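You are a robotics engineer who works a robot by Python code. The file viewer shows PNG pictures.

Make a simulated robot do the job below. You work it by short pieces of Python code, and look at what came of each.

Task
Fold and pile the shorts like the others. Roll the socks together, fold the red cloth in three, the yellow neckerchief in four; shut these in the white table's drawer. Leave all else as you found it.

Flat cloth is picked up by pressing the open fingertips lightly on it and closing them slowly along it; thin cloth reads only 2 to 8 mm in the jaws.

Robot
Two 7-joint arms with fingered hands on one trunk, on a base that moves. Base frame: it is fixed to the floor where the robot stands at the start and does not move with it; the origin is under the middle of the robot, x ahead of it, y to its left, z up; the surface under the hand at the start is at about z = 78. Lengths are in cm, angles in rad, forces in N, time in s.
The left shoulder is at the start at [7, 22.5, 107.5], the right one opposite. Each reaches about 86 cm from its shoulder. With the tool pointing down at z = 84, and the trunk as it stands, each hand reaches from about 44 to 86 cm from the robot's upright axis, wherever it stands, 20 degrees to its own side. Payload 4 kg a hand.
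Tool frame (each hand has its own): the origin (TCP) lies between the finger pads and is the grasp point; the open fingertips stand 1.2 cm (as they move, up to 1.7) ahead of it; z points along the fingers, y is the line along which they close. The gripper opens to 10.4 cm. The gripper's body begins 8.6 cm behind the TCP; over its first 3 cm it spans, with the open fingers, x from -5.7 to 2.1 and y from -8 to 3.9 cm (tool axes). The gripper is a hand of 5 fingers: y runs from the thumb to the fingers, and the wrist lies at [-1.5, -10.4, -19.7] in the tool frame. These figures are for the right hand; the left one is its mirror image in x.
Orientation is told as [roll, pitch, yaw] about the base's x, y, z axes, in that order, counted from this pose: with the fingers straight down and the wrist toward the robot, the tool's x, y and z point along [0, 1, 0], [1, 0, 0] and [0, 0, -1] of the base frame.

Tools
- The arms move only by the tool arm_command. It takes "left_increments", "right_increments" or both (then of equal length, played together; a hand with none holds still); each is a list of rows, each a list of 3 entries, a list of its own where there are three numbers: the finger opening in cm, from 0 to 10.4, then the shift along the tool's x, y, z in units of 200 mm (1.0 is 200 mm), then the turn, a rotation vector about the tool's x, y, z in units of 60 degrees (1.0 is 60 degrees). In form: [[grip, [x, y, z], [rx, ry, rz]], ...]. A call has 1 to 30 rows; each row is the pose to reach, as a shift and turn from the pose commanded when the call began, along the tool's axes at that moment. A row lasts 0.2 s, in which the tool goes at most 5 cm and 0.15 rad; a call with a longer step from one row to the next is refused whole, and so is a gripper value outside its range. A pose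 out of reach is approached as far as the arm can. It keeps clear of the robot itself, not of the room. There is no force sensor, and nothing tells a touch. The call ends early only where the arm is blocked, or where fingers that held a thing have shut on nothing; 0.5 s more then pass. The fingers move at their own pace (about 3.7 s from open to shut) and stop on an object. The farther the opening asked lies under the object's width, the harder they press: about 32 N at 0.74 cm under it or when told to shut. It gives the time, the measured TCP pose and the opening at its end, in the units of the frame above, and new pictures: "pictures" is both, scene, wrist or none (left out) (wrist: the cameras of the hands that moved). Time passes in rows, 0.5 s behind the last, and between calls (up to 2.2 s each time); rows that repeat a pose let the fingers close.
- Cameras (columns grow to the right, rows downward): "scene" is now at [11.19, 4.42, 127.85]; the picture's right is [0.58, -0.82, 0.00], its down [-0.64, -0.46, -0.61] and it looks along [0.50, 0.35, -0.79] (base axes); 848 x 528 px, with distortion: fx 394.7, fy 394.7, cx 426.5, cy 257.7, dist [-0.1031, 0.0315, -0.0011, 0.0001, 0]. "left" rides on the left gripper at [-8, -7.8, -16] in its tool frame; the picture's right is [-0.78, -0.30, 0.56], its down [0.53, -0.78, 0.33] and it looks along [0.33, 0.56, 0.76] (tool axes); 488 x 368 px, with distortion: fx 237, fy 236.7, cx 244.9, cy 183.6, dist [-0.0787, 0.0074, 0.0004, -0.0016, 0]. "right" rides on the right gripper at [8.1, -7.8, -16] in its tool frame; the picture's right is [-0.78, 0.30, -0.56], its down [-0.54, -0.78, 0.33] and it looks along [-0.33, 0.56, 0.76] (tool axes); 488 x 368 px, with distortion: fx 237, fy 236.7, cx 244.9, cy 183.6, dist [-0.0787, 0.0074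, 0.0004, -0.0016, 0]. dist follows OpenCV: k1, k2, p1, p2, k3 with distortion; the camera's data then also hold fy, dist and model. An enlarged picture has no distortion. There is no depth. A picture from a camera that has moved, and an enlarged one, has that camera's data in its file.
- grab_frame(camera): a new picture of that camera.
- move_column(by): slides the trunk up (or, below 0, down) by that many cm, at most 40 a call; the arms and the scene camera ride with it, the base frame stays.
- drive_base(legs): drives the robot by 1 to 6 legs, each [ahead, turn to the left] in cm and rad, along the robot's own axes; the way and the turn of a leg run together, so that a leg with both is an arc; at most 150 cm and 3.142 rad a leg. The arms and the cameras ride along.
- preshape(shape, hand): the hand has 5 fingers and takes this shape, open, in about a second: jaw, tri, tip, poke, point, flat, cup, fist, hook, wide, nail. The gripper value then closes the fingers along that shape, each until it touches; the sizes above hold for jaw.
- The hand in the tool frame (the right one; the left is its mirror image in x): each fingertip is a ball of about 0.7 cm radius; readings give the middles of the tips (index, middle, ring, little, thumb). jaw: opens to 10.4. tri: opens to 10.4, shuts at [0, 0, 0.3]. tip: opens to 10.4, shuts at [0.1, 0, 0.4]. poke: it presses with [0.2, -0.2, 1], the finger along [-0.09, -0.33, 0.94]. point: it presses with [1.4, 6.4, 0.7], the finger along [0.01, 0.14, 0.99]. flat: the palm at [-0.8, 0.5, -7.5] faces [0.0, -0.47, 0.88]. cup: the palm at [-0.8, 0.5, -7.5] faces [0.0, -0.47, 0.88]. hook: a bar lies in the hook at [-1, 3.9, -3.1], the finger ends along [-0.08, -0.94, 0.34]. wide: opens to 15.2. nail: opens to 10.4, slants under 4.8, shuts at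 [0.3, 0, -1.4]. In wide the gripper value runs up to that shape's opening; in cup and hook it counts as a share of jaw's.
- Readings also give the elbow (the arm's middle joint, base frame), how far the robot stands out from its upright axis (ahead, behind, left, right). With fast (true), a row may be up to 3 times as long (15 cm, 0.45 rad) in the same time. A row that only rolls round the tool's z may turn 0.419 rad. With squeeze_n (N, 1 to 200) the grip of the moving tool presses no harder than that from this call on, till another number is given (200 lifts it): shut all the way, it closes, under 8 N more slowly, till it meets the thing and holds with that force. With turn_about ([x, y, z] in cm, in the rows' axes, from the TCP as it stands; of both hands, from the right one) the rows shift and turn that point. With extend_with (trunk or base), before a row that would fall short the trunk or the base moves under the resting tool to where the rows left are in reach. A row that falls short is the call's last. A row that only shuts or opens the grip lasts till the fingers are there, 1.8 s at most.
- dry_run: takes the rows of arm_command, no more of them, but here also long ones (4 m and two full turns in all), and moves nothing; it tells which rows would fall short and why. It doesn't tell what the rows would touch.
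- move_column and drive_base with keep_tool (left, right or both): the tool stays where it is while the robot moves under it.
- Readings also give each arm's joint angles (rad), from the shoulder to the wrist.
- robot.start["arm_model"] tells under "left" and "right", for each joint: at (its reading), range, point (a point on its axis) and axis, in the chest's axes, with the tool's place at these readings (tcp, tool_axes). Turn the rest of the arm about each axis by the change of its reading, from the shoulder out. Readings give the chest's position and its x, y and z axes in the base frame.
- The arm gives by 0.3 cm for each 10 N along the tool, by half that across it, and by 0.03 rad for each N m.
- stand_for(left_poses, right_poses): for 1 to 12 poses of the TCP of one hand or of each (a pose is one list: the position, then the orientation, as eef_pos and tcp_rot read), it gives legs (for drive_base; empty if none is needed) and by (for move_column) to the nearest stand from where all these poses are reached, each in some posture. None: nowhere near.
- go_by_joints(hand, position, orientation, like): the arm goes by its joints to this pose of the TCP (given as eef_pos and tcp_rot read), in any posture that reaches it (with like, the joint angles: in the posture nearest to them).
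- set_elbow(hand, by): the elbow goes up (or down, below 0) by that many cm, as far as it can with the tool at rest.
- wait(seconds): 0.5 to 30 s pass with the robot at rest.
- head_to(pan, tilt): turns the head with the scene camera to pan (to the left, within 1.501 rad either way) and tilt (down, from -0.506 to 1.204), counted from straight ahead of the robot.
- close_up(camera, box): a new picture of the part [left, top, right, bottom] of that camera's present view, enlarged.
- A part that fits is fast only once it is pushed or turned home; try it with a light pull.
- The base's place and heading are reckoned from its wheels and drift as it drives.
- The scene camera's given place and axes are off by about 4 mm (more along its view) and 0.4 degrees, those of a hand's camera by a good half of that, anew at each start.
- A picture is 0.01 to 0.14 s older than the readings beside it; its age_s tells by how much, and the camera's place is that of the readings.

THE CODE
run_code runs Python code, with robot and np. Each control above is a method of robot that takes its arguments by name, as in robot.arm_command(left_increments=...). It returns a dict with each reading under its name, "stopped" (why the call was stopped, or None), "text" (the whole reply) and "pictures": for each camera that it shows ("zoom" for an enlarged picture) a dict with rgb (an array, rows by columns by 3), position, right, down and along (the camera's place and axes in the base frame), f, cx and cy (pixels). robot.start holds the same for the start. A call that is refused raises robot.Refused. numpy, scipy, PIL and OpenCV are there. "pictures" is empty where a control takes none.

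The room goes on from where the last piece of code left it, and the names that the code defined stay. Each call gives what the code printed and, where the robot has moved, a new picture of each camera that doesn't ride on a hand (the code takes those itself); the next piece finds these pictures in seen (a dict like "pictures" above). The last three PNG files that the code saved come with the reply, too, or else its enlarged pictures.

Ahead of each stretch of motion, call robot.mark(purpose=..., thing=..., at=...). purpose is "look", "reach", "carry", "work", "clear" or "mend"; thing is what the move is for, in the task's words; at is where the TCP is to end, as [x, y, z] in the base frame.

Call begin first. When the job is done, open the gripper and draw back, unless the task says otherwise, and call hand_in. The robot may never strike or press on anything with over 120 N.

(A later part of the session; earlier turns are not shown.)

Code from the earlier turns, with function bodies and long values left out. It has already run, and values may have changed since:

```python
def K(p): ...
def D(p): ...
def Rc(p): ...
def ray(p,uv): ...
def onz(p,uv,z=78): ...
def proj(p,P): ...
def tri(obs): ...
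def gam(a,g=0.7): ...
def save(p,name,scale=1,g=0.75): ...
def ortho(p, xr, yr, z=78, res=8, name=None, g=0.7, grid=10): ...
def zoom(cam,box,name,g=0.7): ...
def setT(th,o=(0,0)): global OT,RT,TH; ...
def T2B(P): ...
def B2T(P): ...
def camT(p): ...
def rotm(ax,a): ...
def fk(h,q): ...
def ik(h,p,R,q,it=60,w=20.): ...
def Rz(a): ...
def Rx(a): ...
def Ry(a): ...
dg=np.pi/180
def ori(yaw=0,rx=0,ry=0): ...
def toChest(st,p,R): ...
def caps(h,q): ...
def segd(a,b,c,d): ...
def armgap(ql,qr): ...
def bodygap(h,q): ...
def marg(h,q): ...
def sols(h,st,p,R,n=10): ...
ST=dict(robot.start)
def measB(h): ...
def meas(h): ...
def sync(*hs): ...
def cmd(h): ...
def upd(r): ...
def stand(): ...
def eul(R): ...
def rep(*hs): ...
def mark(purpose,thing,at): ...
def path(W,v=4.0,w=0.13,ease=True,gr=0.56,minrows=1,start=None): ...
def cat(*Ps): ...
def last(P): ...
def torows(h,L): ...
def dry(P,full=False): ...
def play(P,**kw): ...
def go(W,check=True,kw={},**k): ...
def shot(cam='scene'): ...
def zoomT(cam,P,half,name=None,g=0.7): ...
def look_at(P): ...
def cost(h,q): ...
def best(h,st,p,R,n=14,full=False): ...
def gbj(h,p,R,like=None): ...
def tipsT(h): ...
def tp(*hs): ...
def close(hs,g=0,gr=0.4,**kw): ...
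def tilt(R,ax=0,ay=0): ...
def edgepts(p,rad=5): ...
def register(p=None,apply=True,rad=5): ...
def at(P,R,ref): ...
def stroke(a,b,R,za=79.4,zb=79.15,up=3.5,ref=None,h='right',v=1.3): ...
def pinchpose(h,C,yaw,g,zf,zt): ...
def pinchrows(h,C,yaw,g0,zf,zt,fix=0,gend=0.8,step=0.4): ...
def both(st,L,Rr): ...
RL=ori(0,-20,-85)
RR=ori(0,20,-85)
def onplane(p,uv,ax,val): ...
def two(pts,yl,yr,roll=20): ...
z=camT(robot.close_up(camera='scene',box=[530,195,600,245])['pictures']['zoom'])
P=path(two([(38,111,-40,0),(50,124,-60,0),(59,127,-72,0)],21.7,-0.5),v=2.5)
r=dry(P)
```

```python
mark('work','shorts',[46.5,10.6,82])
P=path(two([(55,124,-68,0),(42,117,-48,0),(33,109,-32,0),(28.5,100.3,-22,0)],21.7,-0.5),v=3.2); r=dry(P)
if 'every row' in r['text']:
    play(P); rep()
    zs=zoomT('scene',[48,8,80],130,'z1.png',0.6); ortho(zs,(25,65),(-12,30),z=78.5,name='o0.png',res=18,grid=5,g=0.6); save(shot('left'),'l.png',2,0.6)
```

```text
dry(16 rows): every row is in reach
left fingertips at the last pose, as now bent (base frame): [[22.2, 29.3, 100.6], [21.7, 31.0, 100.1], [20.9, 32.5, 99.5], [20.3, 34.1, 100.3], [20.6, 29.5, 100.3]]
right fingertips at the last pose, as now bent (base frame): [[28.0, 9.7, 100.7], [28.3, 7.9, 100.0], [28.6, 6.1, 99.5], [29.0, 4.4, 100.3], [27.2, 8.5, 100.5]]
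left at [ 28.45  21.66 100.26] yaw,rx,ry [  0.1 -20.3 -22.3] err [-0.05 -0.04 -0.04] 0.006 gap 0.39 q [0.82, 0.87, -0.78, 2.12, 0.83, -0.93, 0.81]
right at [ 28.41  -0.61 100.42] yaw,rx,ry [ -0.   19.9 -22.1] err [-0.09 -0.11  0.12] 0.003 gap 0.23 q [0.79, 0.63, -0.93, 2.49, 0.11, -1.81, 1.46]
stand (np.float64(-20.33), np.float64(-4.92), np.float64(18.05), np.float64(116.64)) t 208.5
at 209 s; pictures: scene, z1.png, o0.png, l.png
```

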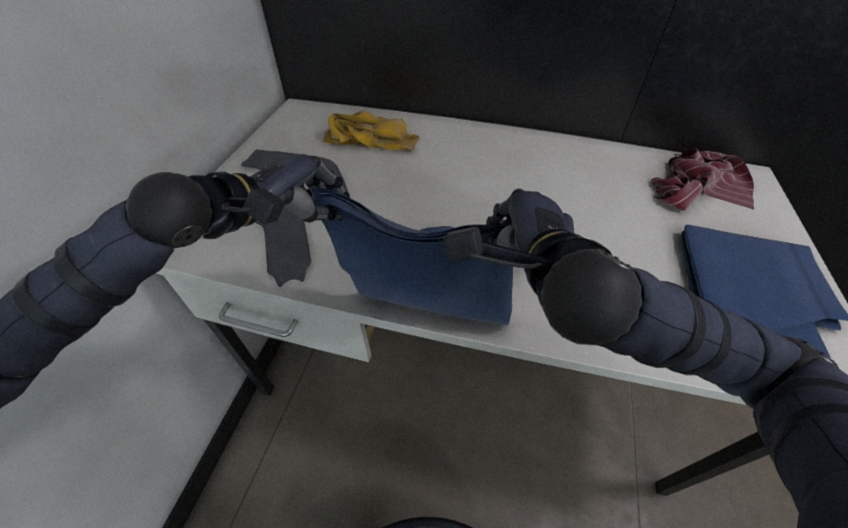

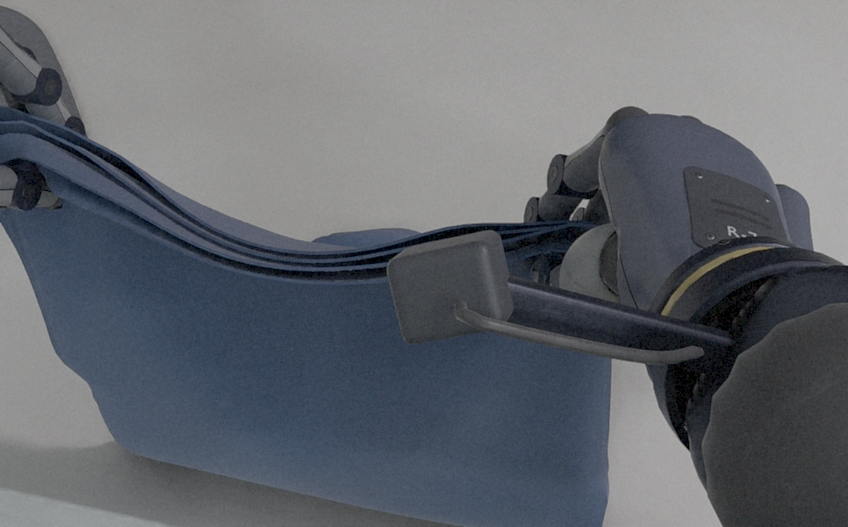

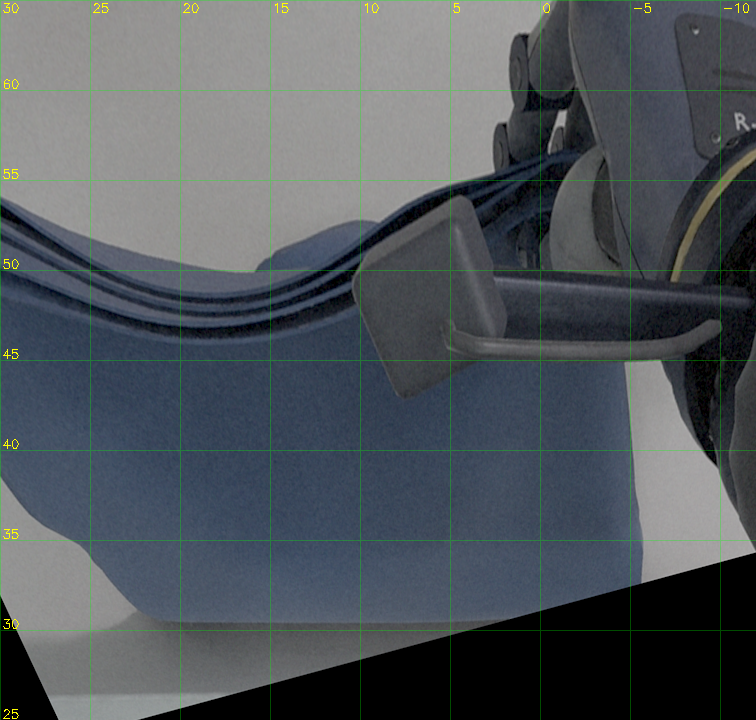

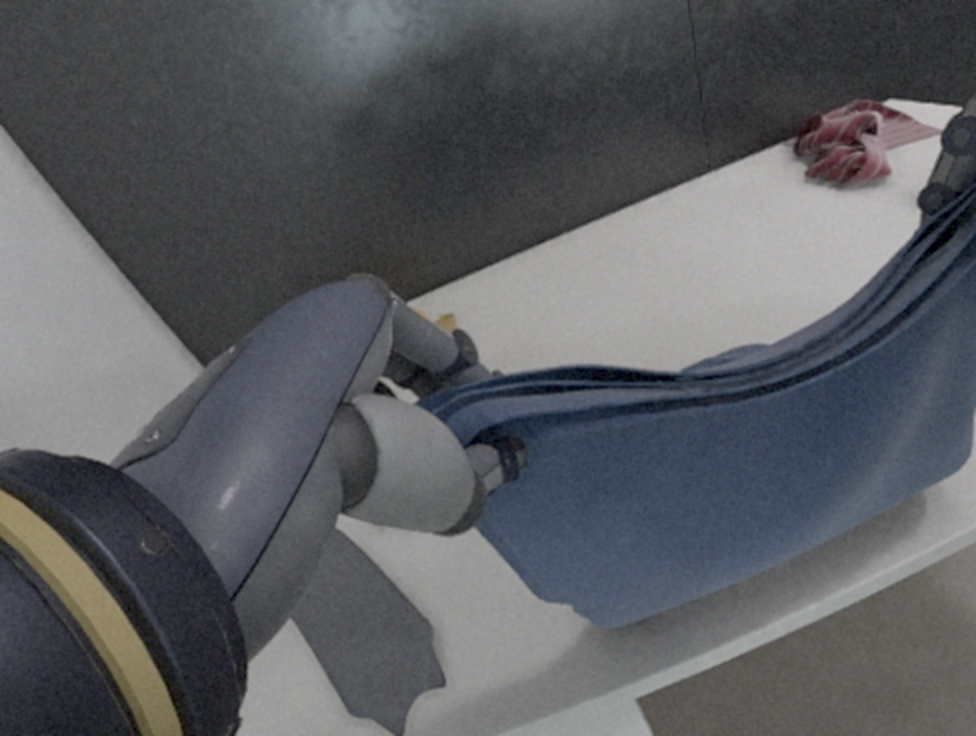

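```python
P=path(two([(31.5,96,-16,0),(39.5,88,-2,0),(44,82.3,12,0)],21.7,-0.5),v=2.0); r=dry(P)
if 'every row' in r['text']:
    play(P); rep()
    zs=zoomT('scene',[42,8,80],130,'z1.png',0.6); ortho(zs,(20,65),(-12,30),z=80,name='o0.png',res=18,grid=5,g=0.6); save(shot('left'),'l.png',2,0.6)
```

```text
dry(14 rows): every row is in reach
left fingertips at the last pose, as now bent (base frame): [[36.9, 33.5, 81.9], [36.3, 35.2, 81.4], [35.2, 36.6, 81.2], [35.1, 38.4, 81.9], [35.5, 33.8, 82.5]]
right fingertips at the last pose, as now bent (base frame): [[42.9, 14.0, 81.9], [43.0, 12.2, 81.4], [42.9, 10.3, 81.2], [43.8, 8.7, 81.9], [42.1, 12.9, 82.4]]
left at [44.02 21.72 82.34] yaw,rx,ry [ -0.2 -19.8  12. ] err [0.02 0.02 0.04] 0.005 gap 0.23 q [1.13, 0.18, -0.98, 0.75, 1.17, -1.08, 0.21]
right at [44.02 -0.56 82.31] yaw,rx,ry [ 0.2 20.1 12. ] err [ 0.02 -0.06  0.01] 0.004 gap 0.23 q [0.8, 0.57, -0.83, 1.52, 0.71, -1.25, 1.13]
stand (np.float64(-20.34), np.float64(-4.93), np.float64(18.05), np.float64(116.56)) t 213.2
at 213 s; pictures: scene, z1.png, o0.png, l.png
```

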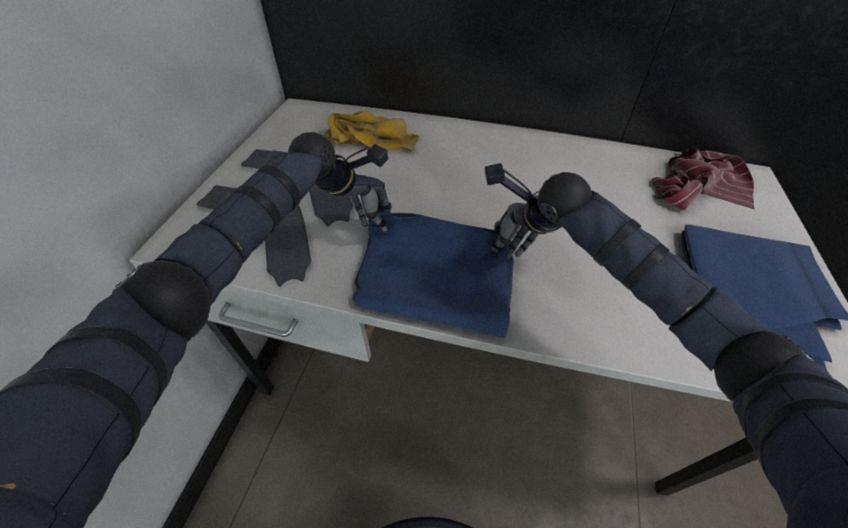

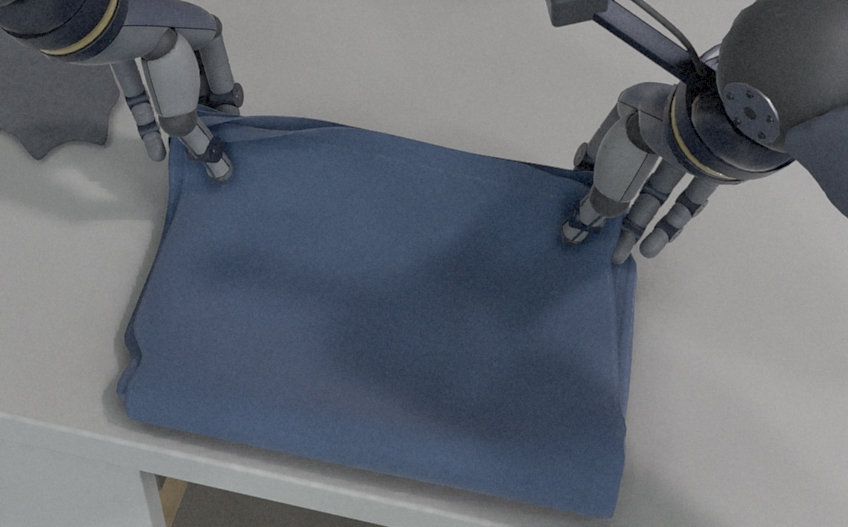

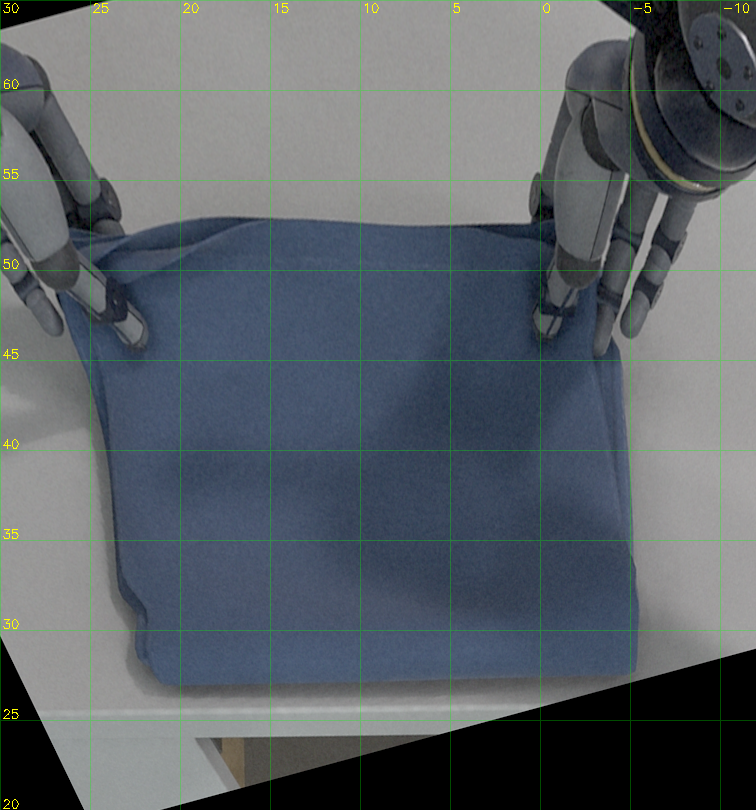

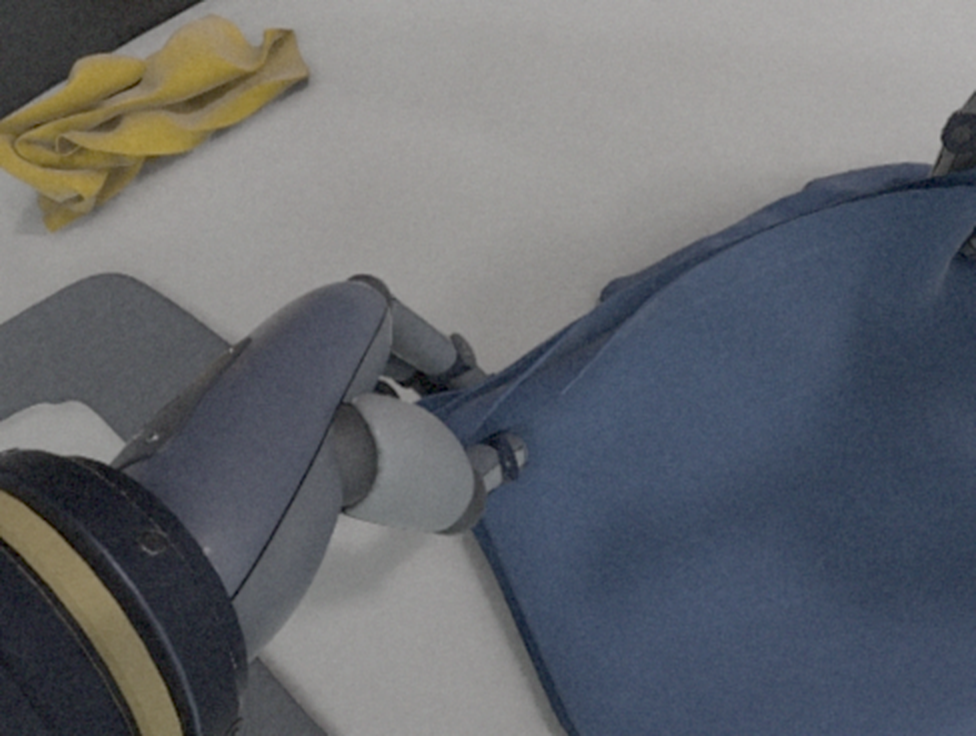

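```python
upd(robot.grab_frame(camera='scene')); rep()
P=path(two([(39,88,0,0),(36.5,89,0,0),(40.5,82.3,12,0)],21.7,-0.5),v=2.0); r=dry(P)
if 'every row' in r['text']:
    play(P); rep()
    zs=zoomT('scene',[38,8,80],130,'z1.png',0.6); ortho(zs,(20,65),(-12,30),z=80,name='o0.png',res=18,grid=5,g=0.6); save(shot('left'),'l.png',2,0.6)
```

```text
left at [44.02 21.72 82.34] yaw,rx,ry [ -0.2 -19.8  12. ] err [0.02 0.02 0.04] 0.005 gap 0.23 q [1.13, 0.18, -0.98, 0.75, 1.17, -1.08, 0.21]
right at [44.02 -0.56 82.31] yaw,rx,ry [ 0.2 20.1 12. ] err [ 0.02 -0.06  0.01] 0.004 gap 0.23 q [0.8, 0.57, -0.83, 1.52, 0.71, -1.25, 1.13]
stand (np.float64(-20.34), np.float64(-4.93), np.float64(18.05), np.float64(116.56)) t 213.2
dry(12 rows): every row is in reach
left fingertips at the last pose, as now bent (base frame): [[33.6, 32.8, 81.8], [32.9, 34.1, 81.4], [31.8, 35.5, 81.3], [31.6, 37.4, 81.9], [32.1, 32.9, 82.3]]
right fingertips at the last pose, as now bent (base frame): [[39.5, 13.1, 81.9], [39.6, 11.2, 81.4], [39.6, 9.3, 81.2], [40.3, 7.7, 81.9], [38.9, 12.0, 82.4]]
left at [40.45 21.62 82.35] yaw,rx,ry [ -0.3 -19.8  12.2] err [-0.05 -0.08  0.05] 0.006 gap 0.2 q [1.06, 0.32, -1.02, 1.03, 1.15, -1.11, 0.35]
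right at [40.52 -0.64 82.34] yaw,rx,ry [ 0.1 20.2 12.2] err [ 0.02 -0.14  0.04] 0.005 gap 0.23 q [0.76, 0.61, -0.85, 1.67, 0.69, -1.29, 1.23]
stand (np.float64(-20.34), np.float64(-4.96), np.float64(18.04), np.float64(116.7)) t 216.2
at 217 s; pictures: scene, z1.png, o0.png, l.png
```

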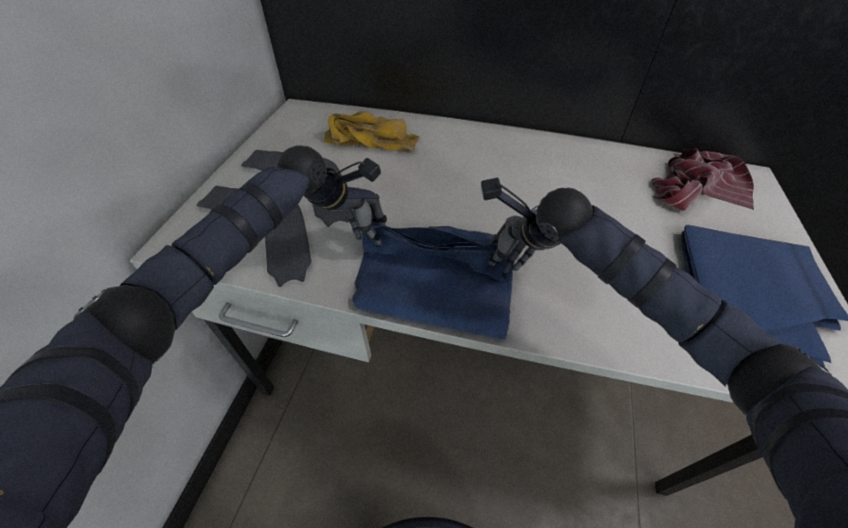

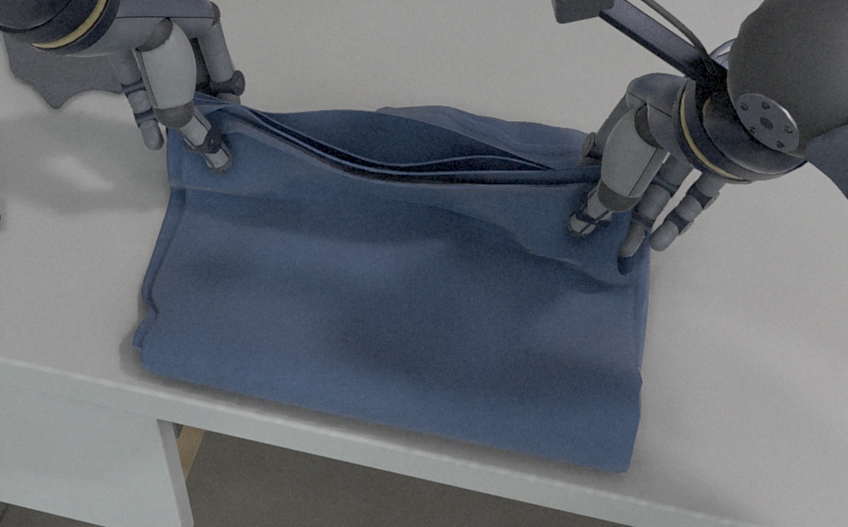

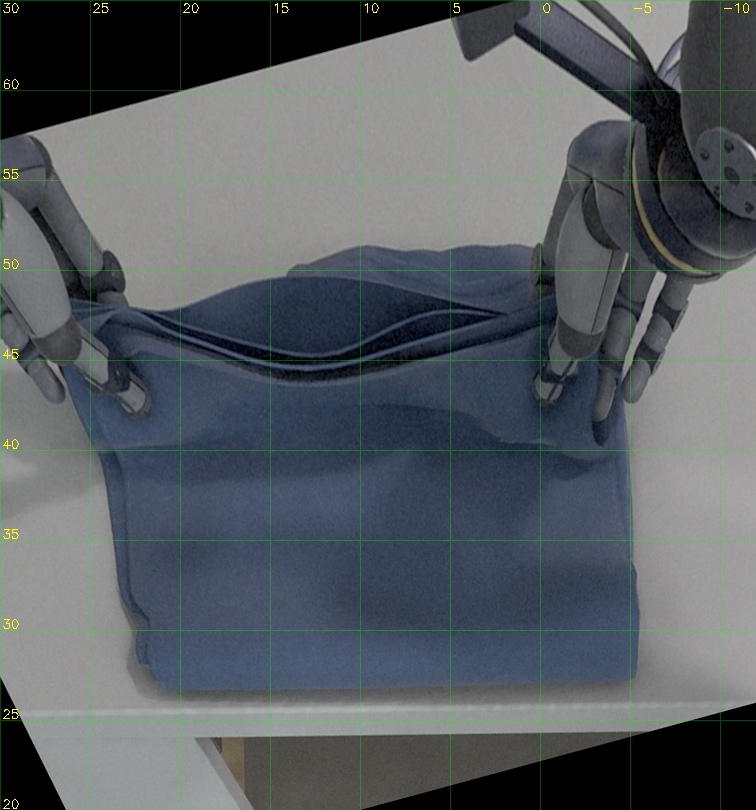

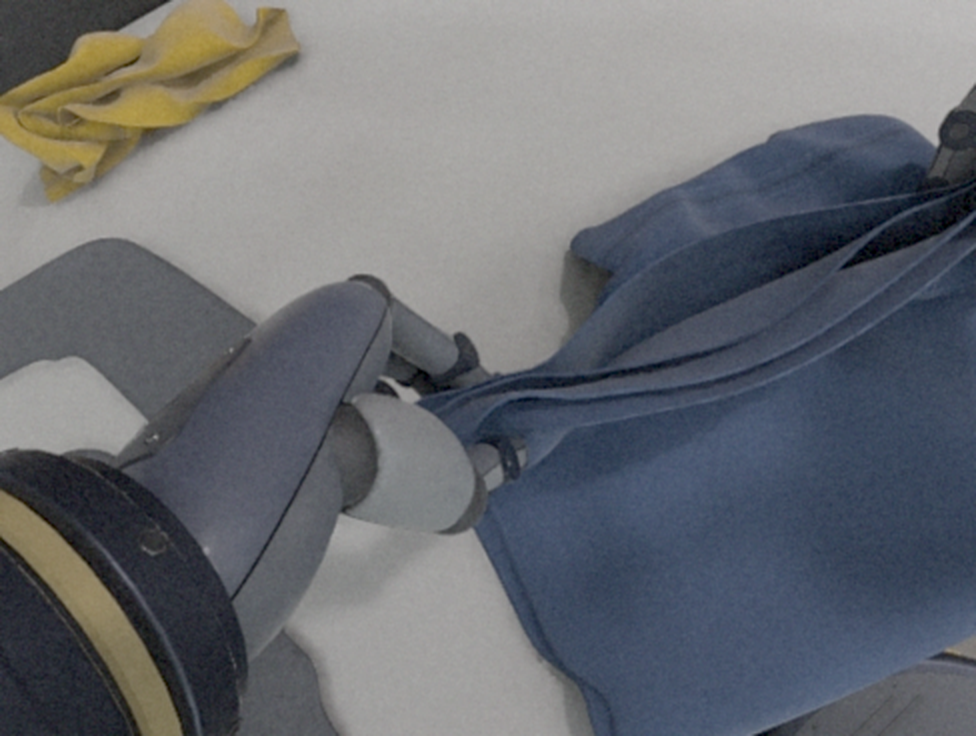

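```python
P=path(two([(36,90,0,0),(29.5,97.5,-15,0),(27.3,95.5,-15,0),(28.5,92.5,-10,0),(35,88,0,0),(41,82.4,12,0)],21.7,-0.5),v=2.0); r=dry(P)
if 'every row' in r['text']:
    play(P); rep()
    zs=zoomT('scene',[38,8,80],130,'z1.png',0.6); ortho(zs,(20,65),(-12,30),z=80,name='o0.png',res=18,grid=5,g=0.6); save(shot('left'),'l.png',2,0.6)
```

```text
dry(23 rows): every row is in reach
left fingertips at the last pose, as now bent (base frame): [[34.1, 32.7, 82.0], [33.4, 34.2, 81.5], [32.3, 35.7, 81.4], [32.1, 37.5, 82.0], [32.6, 32.9, 82.5]]
right fingertips at the last pose, as now bent (base frame): [[40.0, 13.3, 82.0], [40.1, 11.3, 81.5], [40.1, 9.4, 81.3], [40.8, 7.8, 82.0], [39.3, 12.1, 82.5]]
left at [40.99 21.61 82.47] yaw,rx,ry [ -0.3 -19.9  12.1] err [-0.01 -0.09  0.07] 0.005 gap 0.2 q [1.08, 0.3, -1.03, 1.0, 1.17, -1.1, 0.34]
right at [41.01 -0.59 82.45] yaw,rx,ry [ 0.1 20.3 11.8] err [ 0.01 -0.09  0.05] 0.006 gap 0.23 q [0.78, 0.62, -0.87, 1.66, 0.7, -1.27, 1.23]
stand (np.float64(-20.35), np.float64(-4.94), np.float64(18.05), np.float64(116.67)) t 221.8
at 222 s; pictures: scene, z1.png, o0.png, l.png
```

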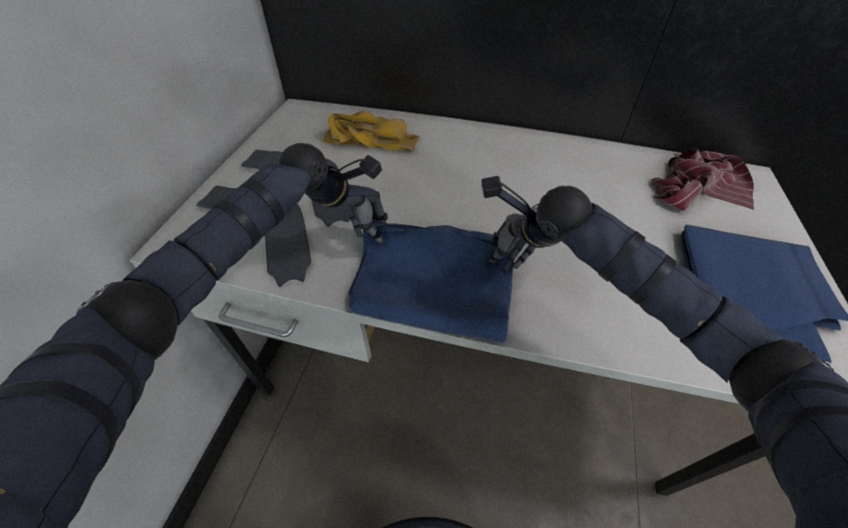

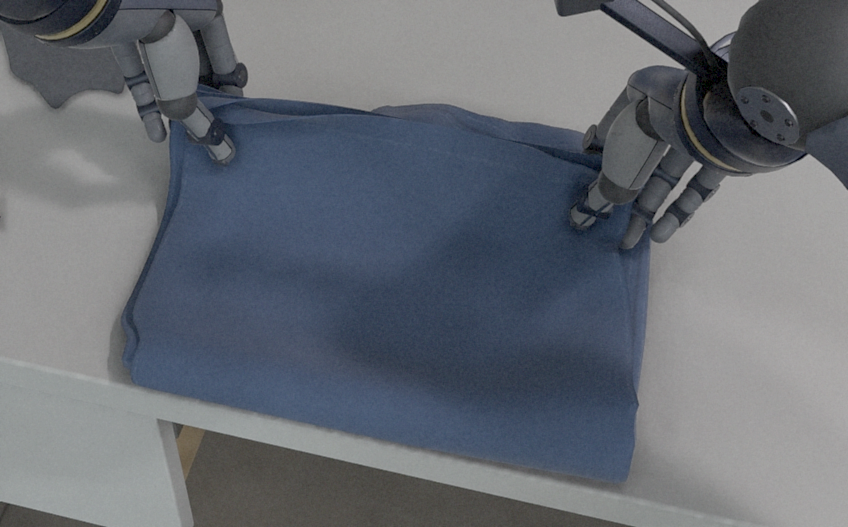

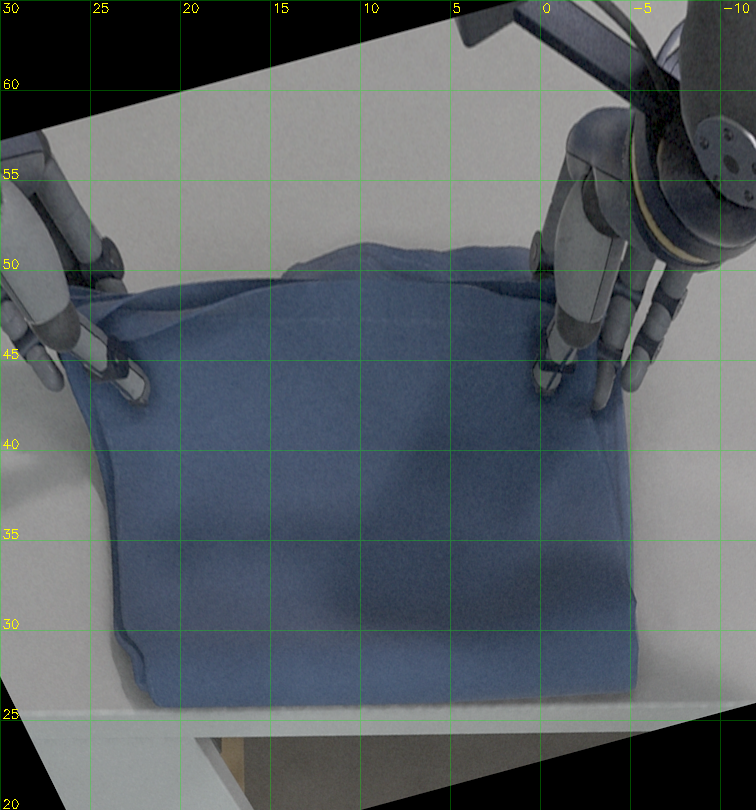

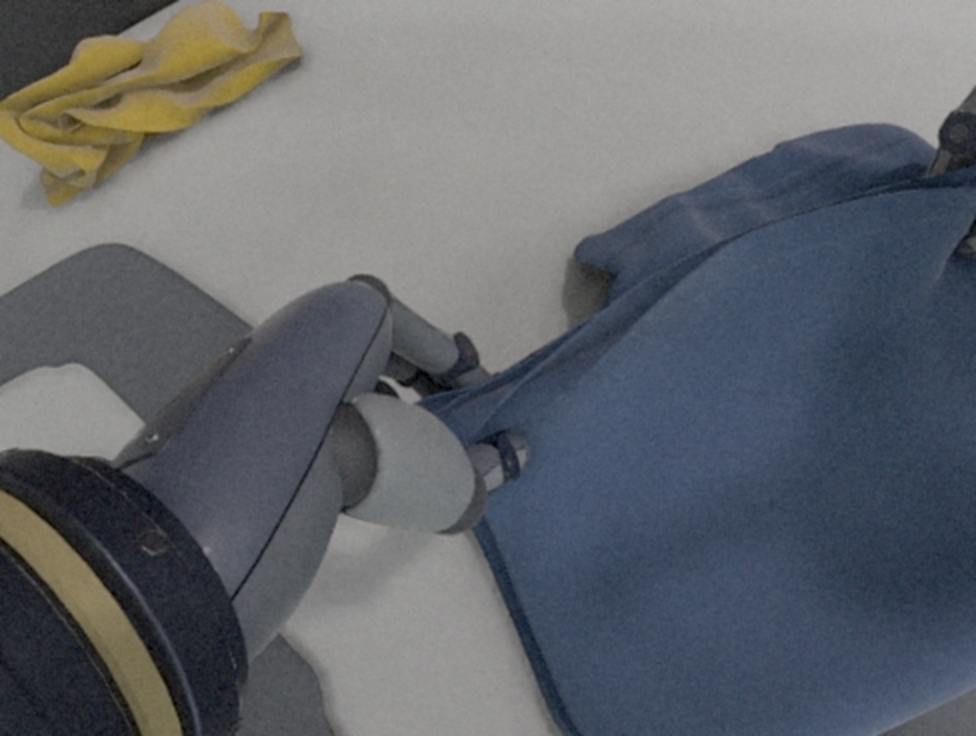

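```python
mark('clear','shorts',[43,10.6,87])
W={'left':[([41.6,21.7,82.4],None,3.0),([43.5,21.7,86.5],ori(-10,-14,8),4.0),([36.5,19,85],ori(-30),2.0)],
   'right':[([41.6,-0.5,82.4],None,3.0),([43.5,-0.5,86.5],ori(10,14,8),4.0),([36.5,-0.5,85],ori(30),2.0)]}
P=path(W,v=3); r=dry(P)
if 'every row' in r['text']:
    play(P); rep()
    zs=zoomT('scene',[38,8,80],130,'z1.png',0.6); save(shot('right'),'r.png',2,0.7); save(shot('left'),'l.png',2,0.6)
```

```text
dry(14 rows): every row is in reach
left fingertips at the last pose, as now bent (base frame): [[30.2, 28.4, 84.5], [30.5, 30.1, 84.6], [30.3, 31.9, 84.9], [30.9, 33.3, 86.2], [28.9, 29.2, 84.9]]
right fingertips at the last pose, as now bent (base frame): [[34.9, 12.2, 84.5], [36.2, 10.6, 84.6], [37.1, 9.0, 84.9], [38.2, 8.1, 86.2], [34.8, 11.0, 85.1]]
left at [36.39 19.   85.01] yaw,rx,ry [-30.2  -0.1   0.1] err [-0.11  0.    0.01] 0.004 gap 1.95 q [1.04, 0.47, -1.11, 1.44, 1.08, -1.04, -0.0]
right at [36.5  -0.62 84.96] yaw,rx,ry [30.3 -0.3 -0. ] err [-0.   -0.12 -0.04] 0.006 gap 1.87 q [0.87, 0.69, -1.05, 1.89, 0.61, -1.3, 0.83]
stand (np.float64(-20.34), np.float64(-4.92), np.float64(18.05), np.float64(116.62)) t 226.5
at 226 s; pictures: scene, z1.png, r.png, l.png
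```

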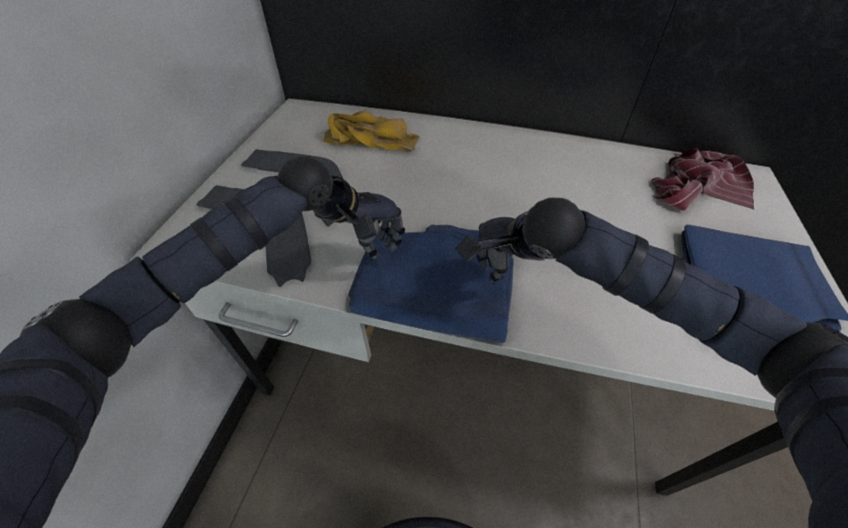

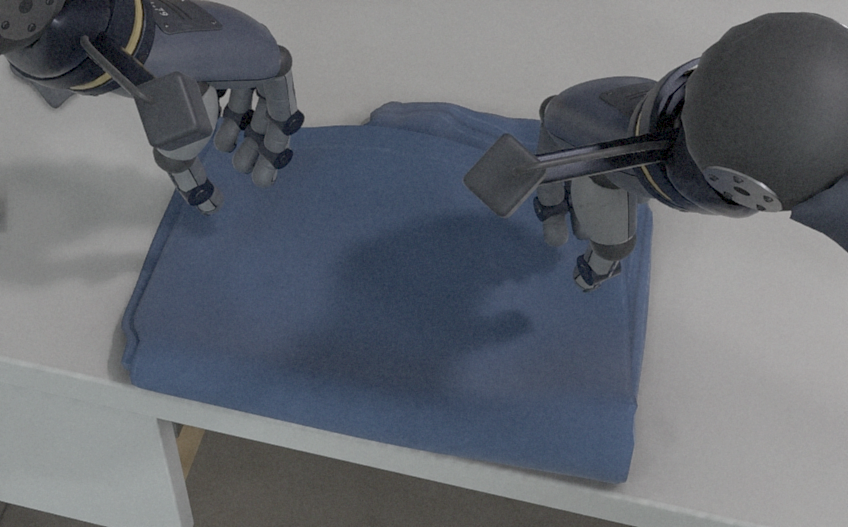

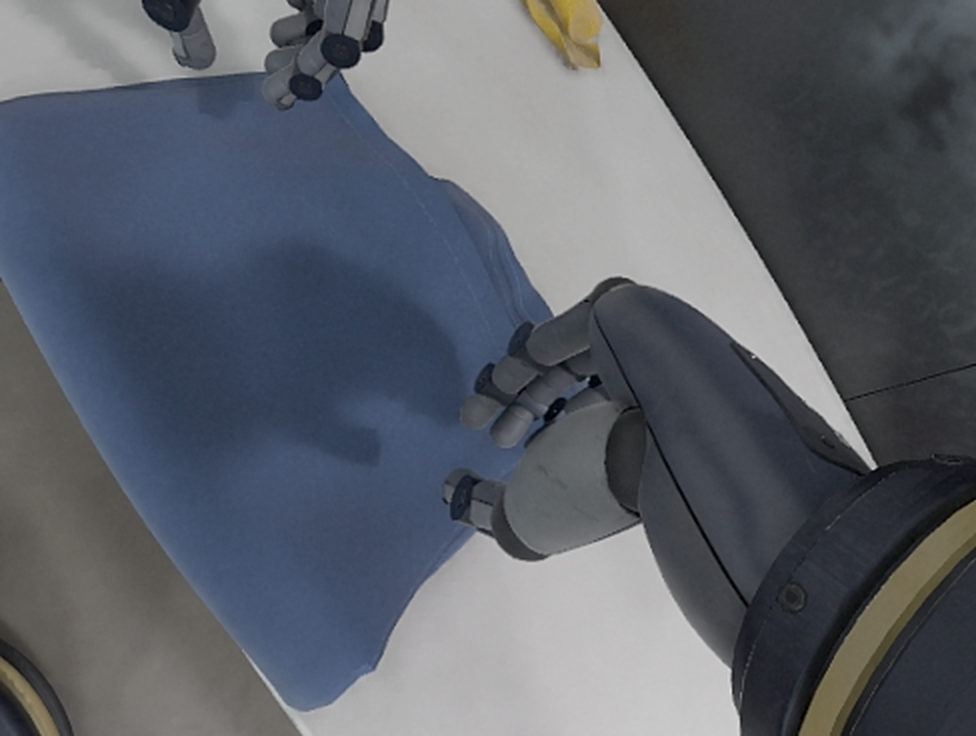

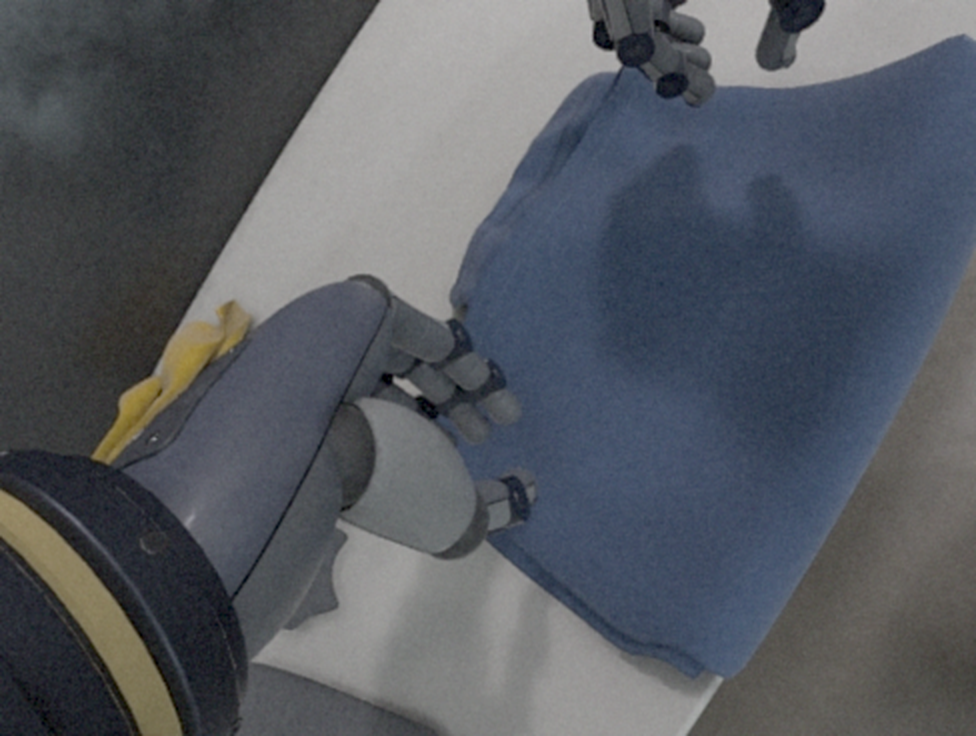

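```python
mark('reach','shorts',[24.9,8.5,78])
go({'left':[([36,17,79.85],)],'right':[([36,-1.2,79.85],)]},v=2); rep()
go({'left':[([31.6,17,79.85],)],'right':[([31.3,-1.2,79.85],)]},v=1.2,ease=False); rep()
W={'left':[([31,17.5,84.5],None,2.5),([21,20,84.5],ori(-10,-12,-45),5.5),([17,21,78],RL,8)],
   'right':[([30.7,-1.5,84.5],None,2.5),([21,-3,84.5],ori(10,12,-45),5.5),([17,-4,78],RR,8)]}
P=path(W); r=dry(cat(P,path({'left':[([25,18.5,77.5],)],'right':[([25,-1.7,77.5],)]},start=last(P))))
if 'every row' in r['text']:
    play(P); rep()
    pr=shot('right');pl=shot('left'); save(pr,'r.png',2,0.7);save(pl,'l.png',2,0.6); zs=zoomT('scene',[28,8,78],140,'z1.png',0.6)
```

```text
left at [35.97 16.97 80.04] yaw,rx,ry [-30.1  -0.2  -0. ] err [-0.03 -0.03  0.19] 0.004 gap 1.99 q [0.96, 0.42, -1.14, 1.4, 1.0, -0.96, 0.01]
right at [36.02 -1.28 80.01] yaw,rx,ry [30.3 -0.1 -0.1] err [ 0.02 -0.08  0.16] 0.005 gap 1.83 q [0.77, 0.7, -1.08, 1.85, 0.52, -1.19, 0.84]
stand (np.float64(-20.42), np.float64(-4.93), np.float64(18.05), np.float64(116.64)) t 227.9
left at [31.63 16.88 80.05] yaw,rx,ry [-30.2  -0.3  -0.1] err [ 0.03 -0.12  0.2 ] 0.007 gap 2.03 q [0.9, 0.52, -1.14, 1.6, 0.94, -0.99, 0.11]
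right at [31.4  -1.34 79.87] yaw,rx,ry [30.1 -0.2 -0.1] err [ 0.1  -0.14  0.02] 0.005 gap 1.6 q [0.72, 0.72, -1.11, 2.0, 0.44, -1.26, 0.94]
stand (np.float64(-20.35), np.float64(-4.95), np.float64(18.05), np.float64(116.62)) t 229.3
dry(23 rows): every row is in reach
left fingertips at the last pose, as now bent (base frame): [[18.9, 25.1, 79.2], [19.0, 26.8, 79.2], [18.7, 28.4, 79.2], [17.6, 30.0, 79.5], [18.5, 25.6, 75.7]]
right fingertips at the last pose, as now bent (base frame): [[24.0, 6.9, 78.6], [25.0, 5.6, 78.8], [25.8, 4.0, 78.4], [25.7, 2.2, 78.7], [23.9, 6.3, 76.7]]
left at [16.93 20.95 78.03] yaw,rx,ry [  0.2 -19.9 -85.3] err [-0.07 -0.05  0.03] 0.006 gap 7.92 q [-0.22, 0.29, -0.25, 1.37, -0.17, 1.13, 0.47]
right at [17.01 -4.07 78.01] yaw,rx,ry [  0.1  20.1 -85.1] err [ 0.01 -0.07  0.01] 0.002 gap 8.15 q [0.18, 0.53, -1.58, 1.52, -1.91, -1.77, 2.16]
stand (np.float64(-20.34), np.float64(-4.91), np.float64(18.05), np.float64(116.6)) t 233.3
at 233 s; pictures: scene, r.png, l.png, z1.png
```

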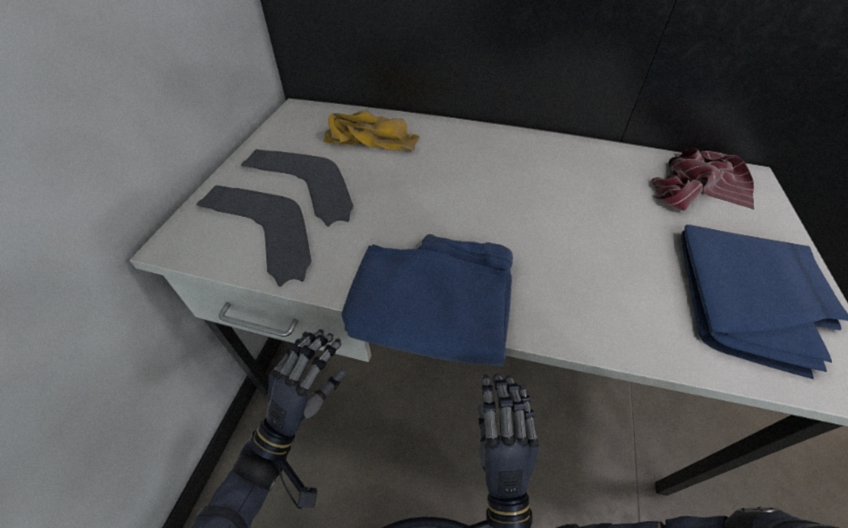

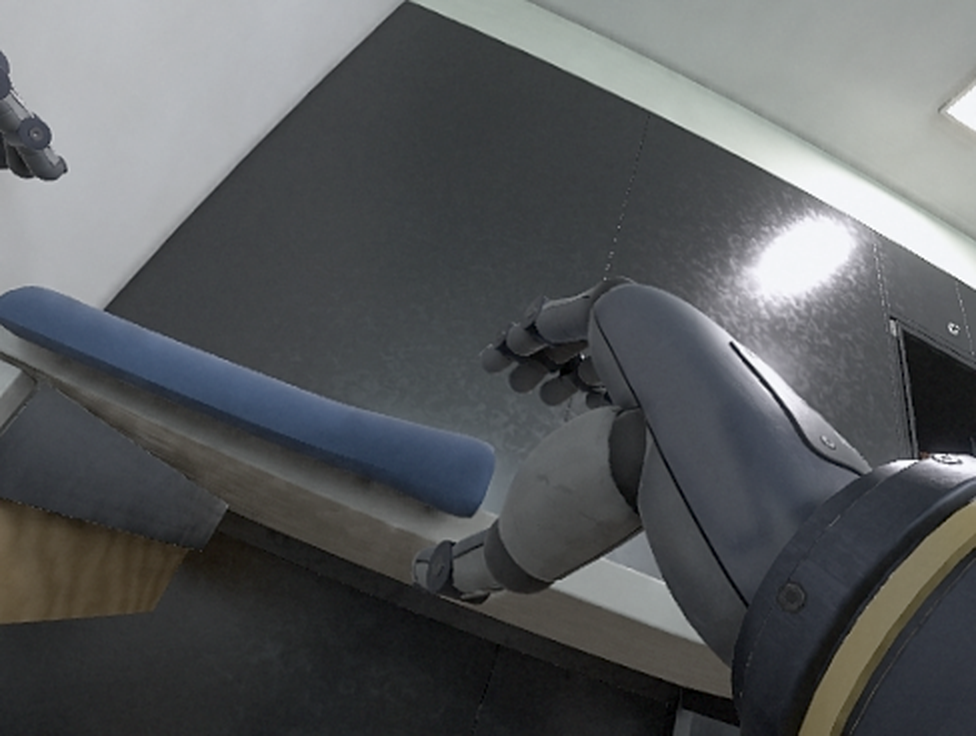

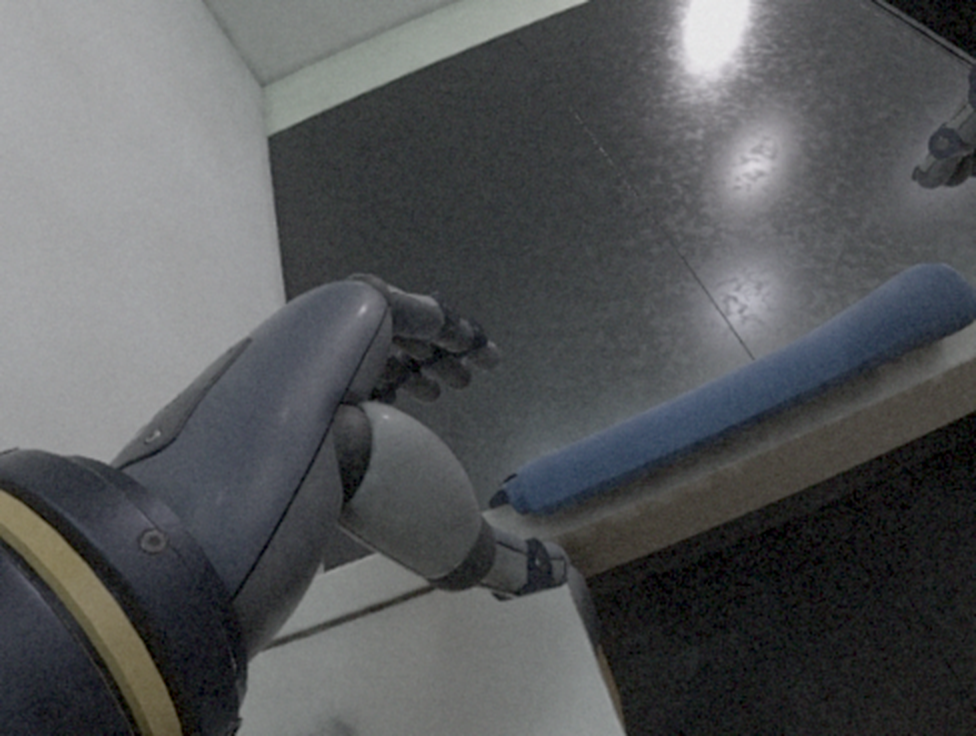

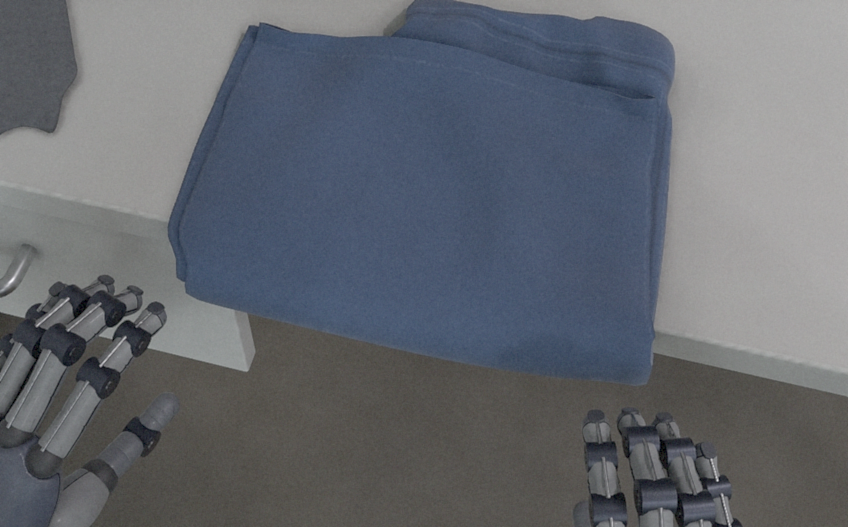

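```python
def placeR(p,roll): return Rz(90*dg)@ori(0,roll,p)
LAY=[(-67,105,0),(-55,95,10),(-42.5,84,20)]
def evalstand(st,LAY=LAY,xl=40.5,xr=60.7):
    ql=qr=None;m=9;g=99;b=99
    for Y,z,p in LAY[::-1]:
        L=([xl,Y,z],placeR(p,-20));Rr=([xr,Y,z],placeR(p,20))
        if ql is None:
            ql=best('left',st,*L,n=2,full=True);qr=best('right',st,*Rr,n=2,full=True)
            if ql is None or qr is None: return None
        else:
            ql,e1=ik('left',*toChest(st,*L),ql);qr,e2=ik('right',*toChest(st,*Rr),qr)
            if max(e1,e2)>0.2: return None
        m=min(m,marg('left',ql),marg('right',qr));g=min(g,armgap(ql,qr));b=min(b,bodygap('left',ql),bodygap('right',qr))
    return round(float(m),2),round(float(g),1),round(float(b),1)
for x,y in[(3,-65),(3,-75),(5,-85),(10,-92),(15,-97),(25,-100),(35,-102)]:
    for h in(30,45,60,75):
        e=evalstand((x,y,h,118))
        if e: print(x,y,h,e)
```

```text
10 -92 60 (0.04, 9.4, 8.4)
10 -92 75 (0.03, 3.6, 8.0)
15 -97 75 (0.04, 9.3, 7.9)
25 -100 60 (0.03, 9.8, 5.4)
25 -100 75 (0.05, 9.9, 5.3)
at 233 s; pictures: none, as the robot has not moved
```

```python
for ps_ in(-50,-30):
  LAY2=[(-68,105,ps_),(-61,101,ps_*0.7),(-55,95,ps_*0.3),(-48,89,5),(-42.5,84,15)]
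  for zc in(116,126):
    for x,y in[(3,-75),(5,-85),(10,-92),(15,-97),(25,-100),(35,-104)]:
      for h in(45,60,75):
        e=evalstand((x,y,h,zc),LAY2)
        if e and e[0]>0.08: print(ps_,zc,x,y,h,e)
```

```text
at 233 s; pictures: none, as the robot has not moved
```

```python
for st in[(10,-92,55,118),(15,-97,65,118),(25,-104,70,118),(45,-108,90,118),(5,-70,30,118)]:
    print(st)
    for Y,z,p in [(-68,105,-50),(-68,105,-10),(-55,95,-10),(-42.5,84,0),(-42.5,84,15)]:
        print('  ',Y,z,p,best('left',st,[40.5,Y,z],placeR(p,-20),n=3),best('right',st,[60.7,Y,z],placeR(p,20),n=3))
```

```text
(10, -92, 55, 118)
   -68 105 -50 ([0.38, -0.37, -1.43, 1.89, -1.44, -1.95, 1.05], 0.03, -0.3) ([0.03, 0.69, 0.38, 1.96, 1.92, -1.04, -0.66], 0.56, 28.1)
   -68 105 -10 ([1.96, -0.22, -1.66, 2.01, 1.27, -1.93, 2.85], 0.07, 6.5) ([0.58, 1.13, -0.22, 1.9, 1.74, -1.27, -0.04], 0.62, 34.3)
   -55 95 -10 ([1.38, 0.15, -1.64, 2.01, 0.55, -1.98, 2.39], 0.03, 14.4) ([0.73, 0.72, -0.46, 1.57, 1.41, -1.21, -0.15], 0.79, 33.1)
   -42.5 84 0 ([0.52, 0.11, -0.72, 1.71, -0.14, -1.58, 1.42], 0.43, 17.6) ([1.0, 0.27, -0.58, 0.76, 1.2, -1.17, -0.42], 0.67, 28.5)
   -42.5 84 15 ([1.07, 0.43, -1.33, 1.63, 0.67, -1.41, 1.93], 0.6, 28.6) ([1.3, 0.04, -0.66, 0.12, 1.13, -1.24, -0.54], 0.09, 27.4)
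(15, -97, 65, 118)
   -68 105 -50 ([0.26, -0.29, -1.4, 2.05, -1.4, -1.73, 1.0], 0.11, -2.5) ([-0.24, 0.72, 0.53, 2.15, 1.87, -0.84, -0.58], 0.36, 28.0)
   -68 105 -10 ([1.84, -0.13, -1.61, 2.12, 1.09, -1.96, 2.67], 0.05, 5.1) ([1.08, 1.57, -0.98, 2.08, 1.92, -0.82, 0.05], 0.43, 31.2)
   -55 95 -10 ([0.47, -0.14, -0.86, 2.01, -0.46, -1.84, 1.17], 0.16, 10.2) ([0.6, 0.84, -0.38, 1.73, 1.34, -1.13, 0.05], 0.78, 33.9)
   -42.5 84 0 ([0.56, 0.04, -0.68, 1.6, -0.08, -1.45, 1.24], 0.44, 16.8) ([0.89, 0.4, -0.54, 0.97, 1.14, -1.14, -0.22], 0.8, 29.5)
   -42.5 84 15 ([0.82, 0.2, -0.9, 1.48, 0.44, -1.48, 1.45], 0.53, 24.5) ([1.08, 0.25, -0.54, 0.64, 1.0, -1.34, -0.23], 0.6, 29.2)
(25, -104, 70, 118)
   -68 105 -50 ([0.19, -0.04, -1.24, 2.37, -1.25, -1.56, 0.91], 0.14, -1.2) ([-0.37, 1.08, 0.23, 2.37, 1.21, -0.22, 0.14], 0.14, 22.0)
   -68 105 -10 ([1.73, 0.22, -1.56, 2.38, 0.94, -1.95, 2.47], 0.06, 5.4) ([0.51, 1.07, -0.18, 2.25, 1.35, -1.25, 0.54], 0.27, 25.8)
   -55 95 -10 ([0.45, 0.05, -0.66, 2.13, -0.23, -1.75, 1.03], 0.26, 14.4) ([0.62, 0.68, -0.44, 1.82, 1.05, -1.17, 0.31], 0.7, 31.4)
   -42.5 84 0 ([0.59, 0.19, -0.6, 1.58, 0.12, -1.34, 1.08], 0.59, 20.9) ([0.89, 0.29, -0.56, 0.99, 0.98, -1.08, -0.03], 0.69, 27.6)
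   -42.5 84 15 ([0.73, 0.19, -0.59, 1.42, 0.4, -1.46, 1.07], 0.55, 23.3) ([1.11, 0.18, -0.66, 0.61, 1.01, -1.24, -0.04], 0.58, 28.2)
(45, -108, 90, 118)
   -68 105 -50 None None
   -68 105 -10 None None
   -55 95 -10 ([0.57, 0.36, -0.64, 2.12, 0.32, -1.49, 0.95], 0.39, 22.0) ([0.45, 0.66, -0.42, 2.17, 0.59, -1.33, 0.84], 0.34, 26.9)
   -42.5 84 0 ([0.7, 0.2, -0.6, 1.4, 0.44, -1.17, 0.69], 0.6, 23.0) ([0.66, 0.42, -0.51, 1.44, 0.65, -1.13, 0.54], 0.82, 26.9)
   -42.5 84 15 ([0.86, 0.16, -0.63, 1.16, 0.63, -1.33, 0.66], 0.56, 24.7) ([0.82, 0.36, -0.55, 1.21, 0.78, -1.34, 0.51], 0.67, 28.0)
(5, -70, 30, 118)
   -68 105 -50 None ([0.39, 0.65, 0.19, 1.6, 2.09, -1.5, -0.82], 0.51, 29.4)
   -68 105 -10 None ([1.15, 1.14, -0.92, 1.63, 2.14, -1.34, -0.53], 0.67, 38.2)
   -55 95 -10 None ([0.83, 0.61, -0.54, 1.47, 1.59, -1.42, -0.47], 0.58, 32.1)
   -42.5 84 0 ([0.14, -0.05, -0.73, 2.05, -0.7, -1.92, 1.56], 0.09, 5.8) ([0.96, 0.2, -0.7, 0.91, 1.31, -1.33, -0.59], 0.6, 26.7)
   -42.5 84 15 ([0.9, 0.48, -1.36, 2.1, 0.51, -1.9, 2.58], 0.11, 17.3) ([1.14, 0.1, -0.9, 0.68, 1.29, -1.42, -0.5], 0.5, 26.8)
at 233 s; pictures: none, as the robot has not moved
```

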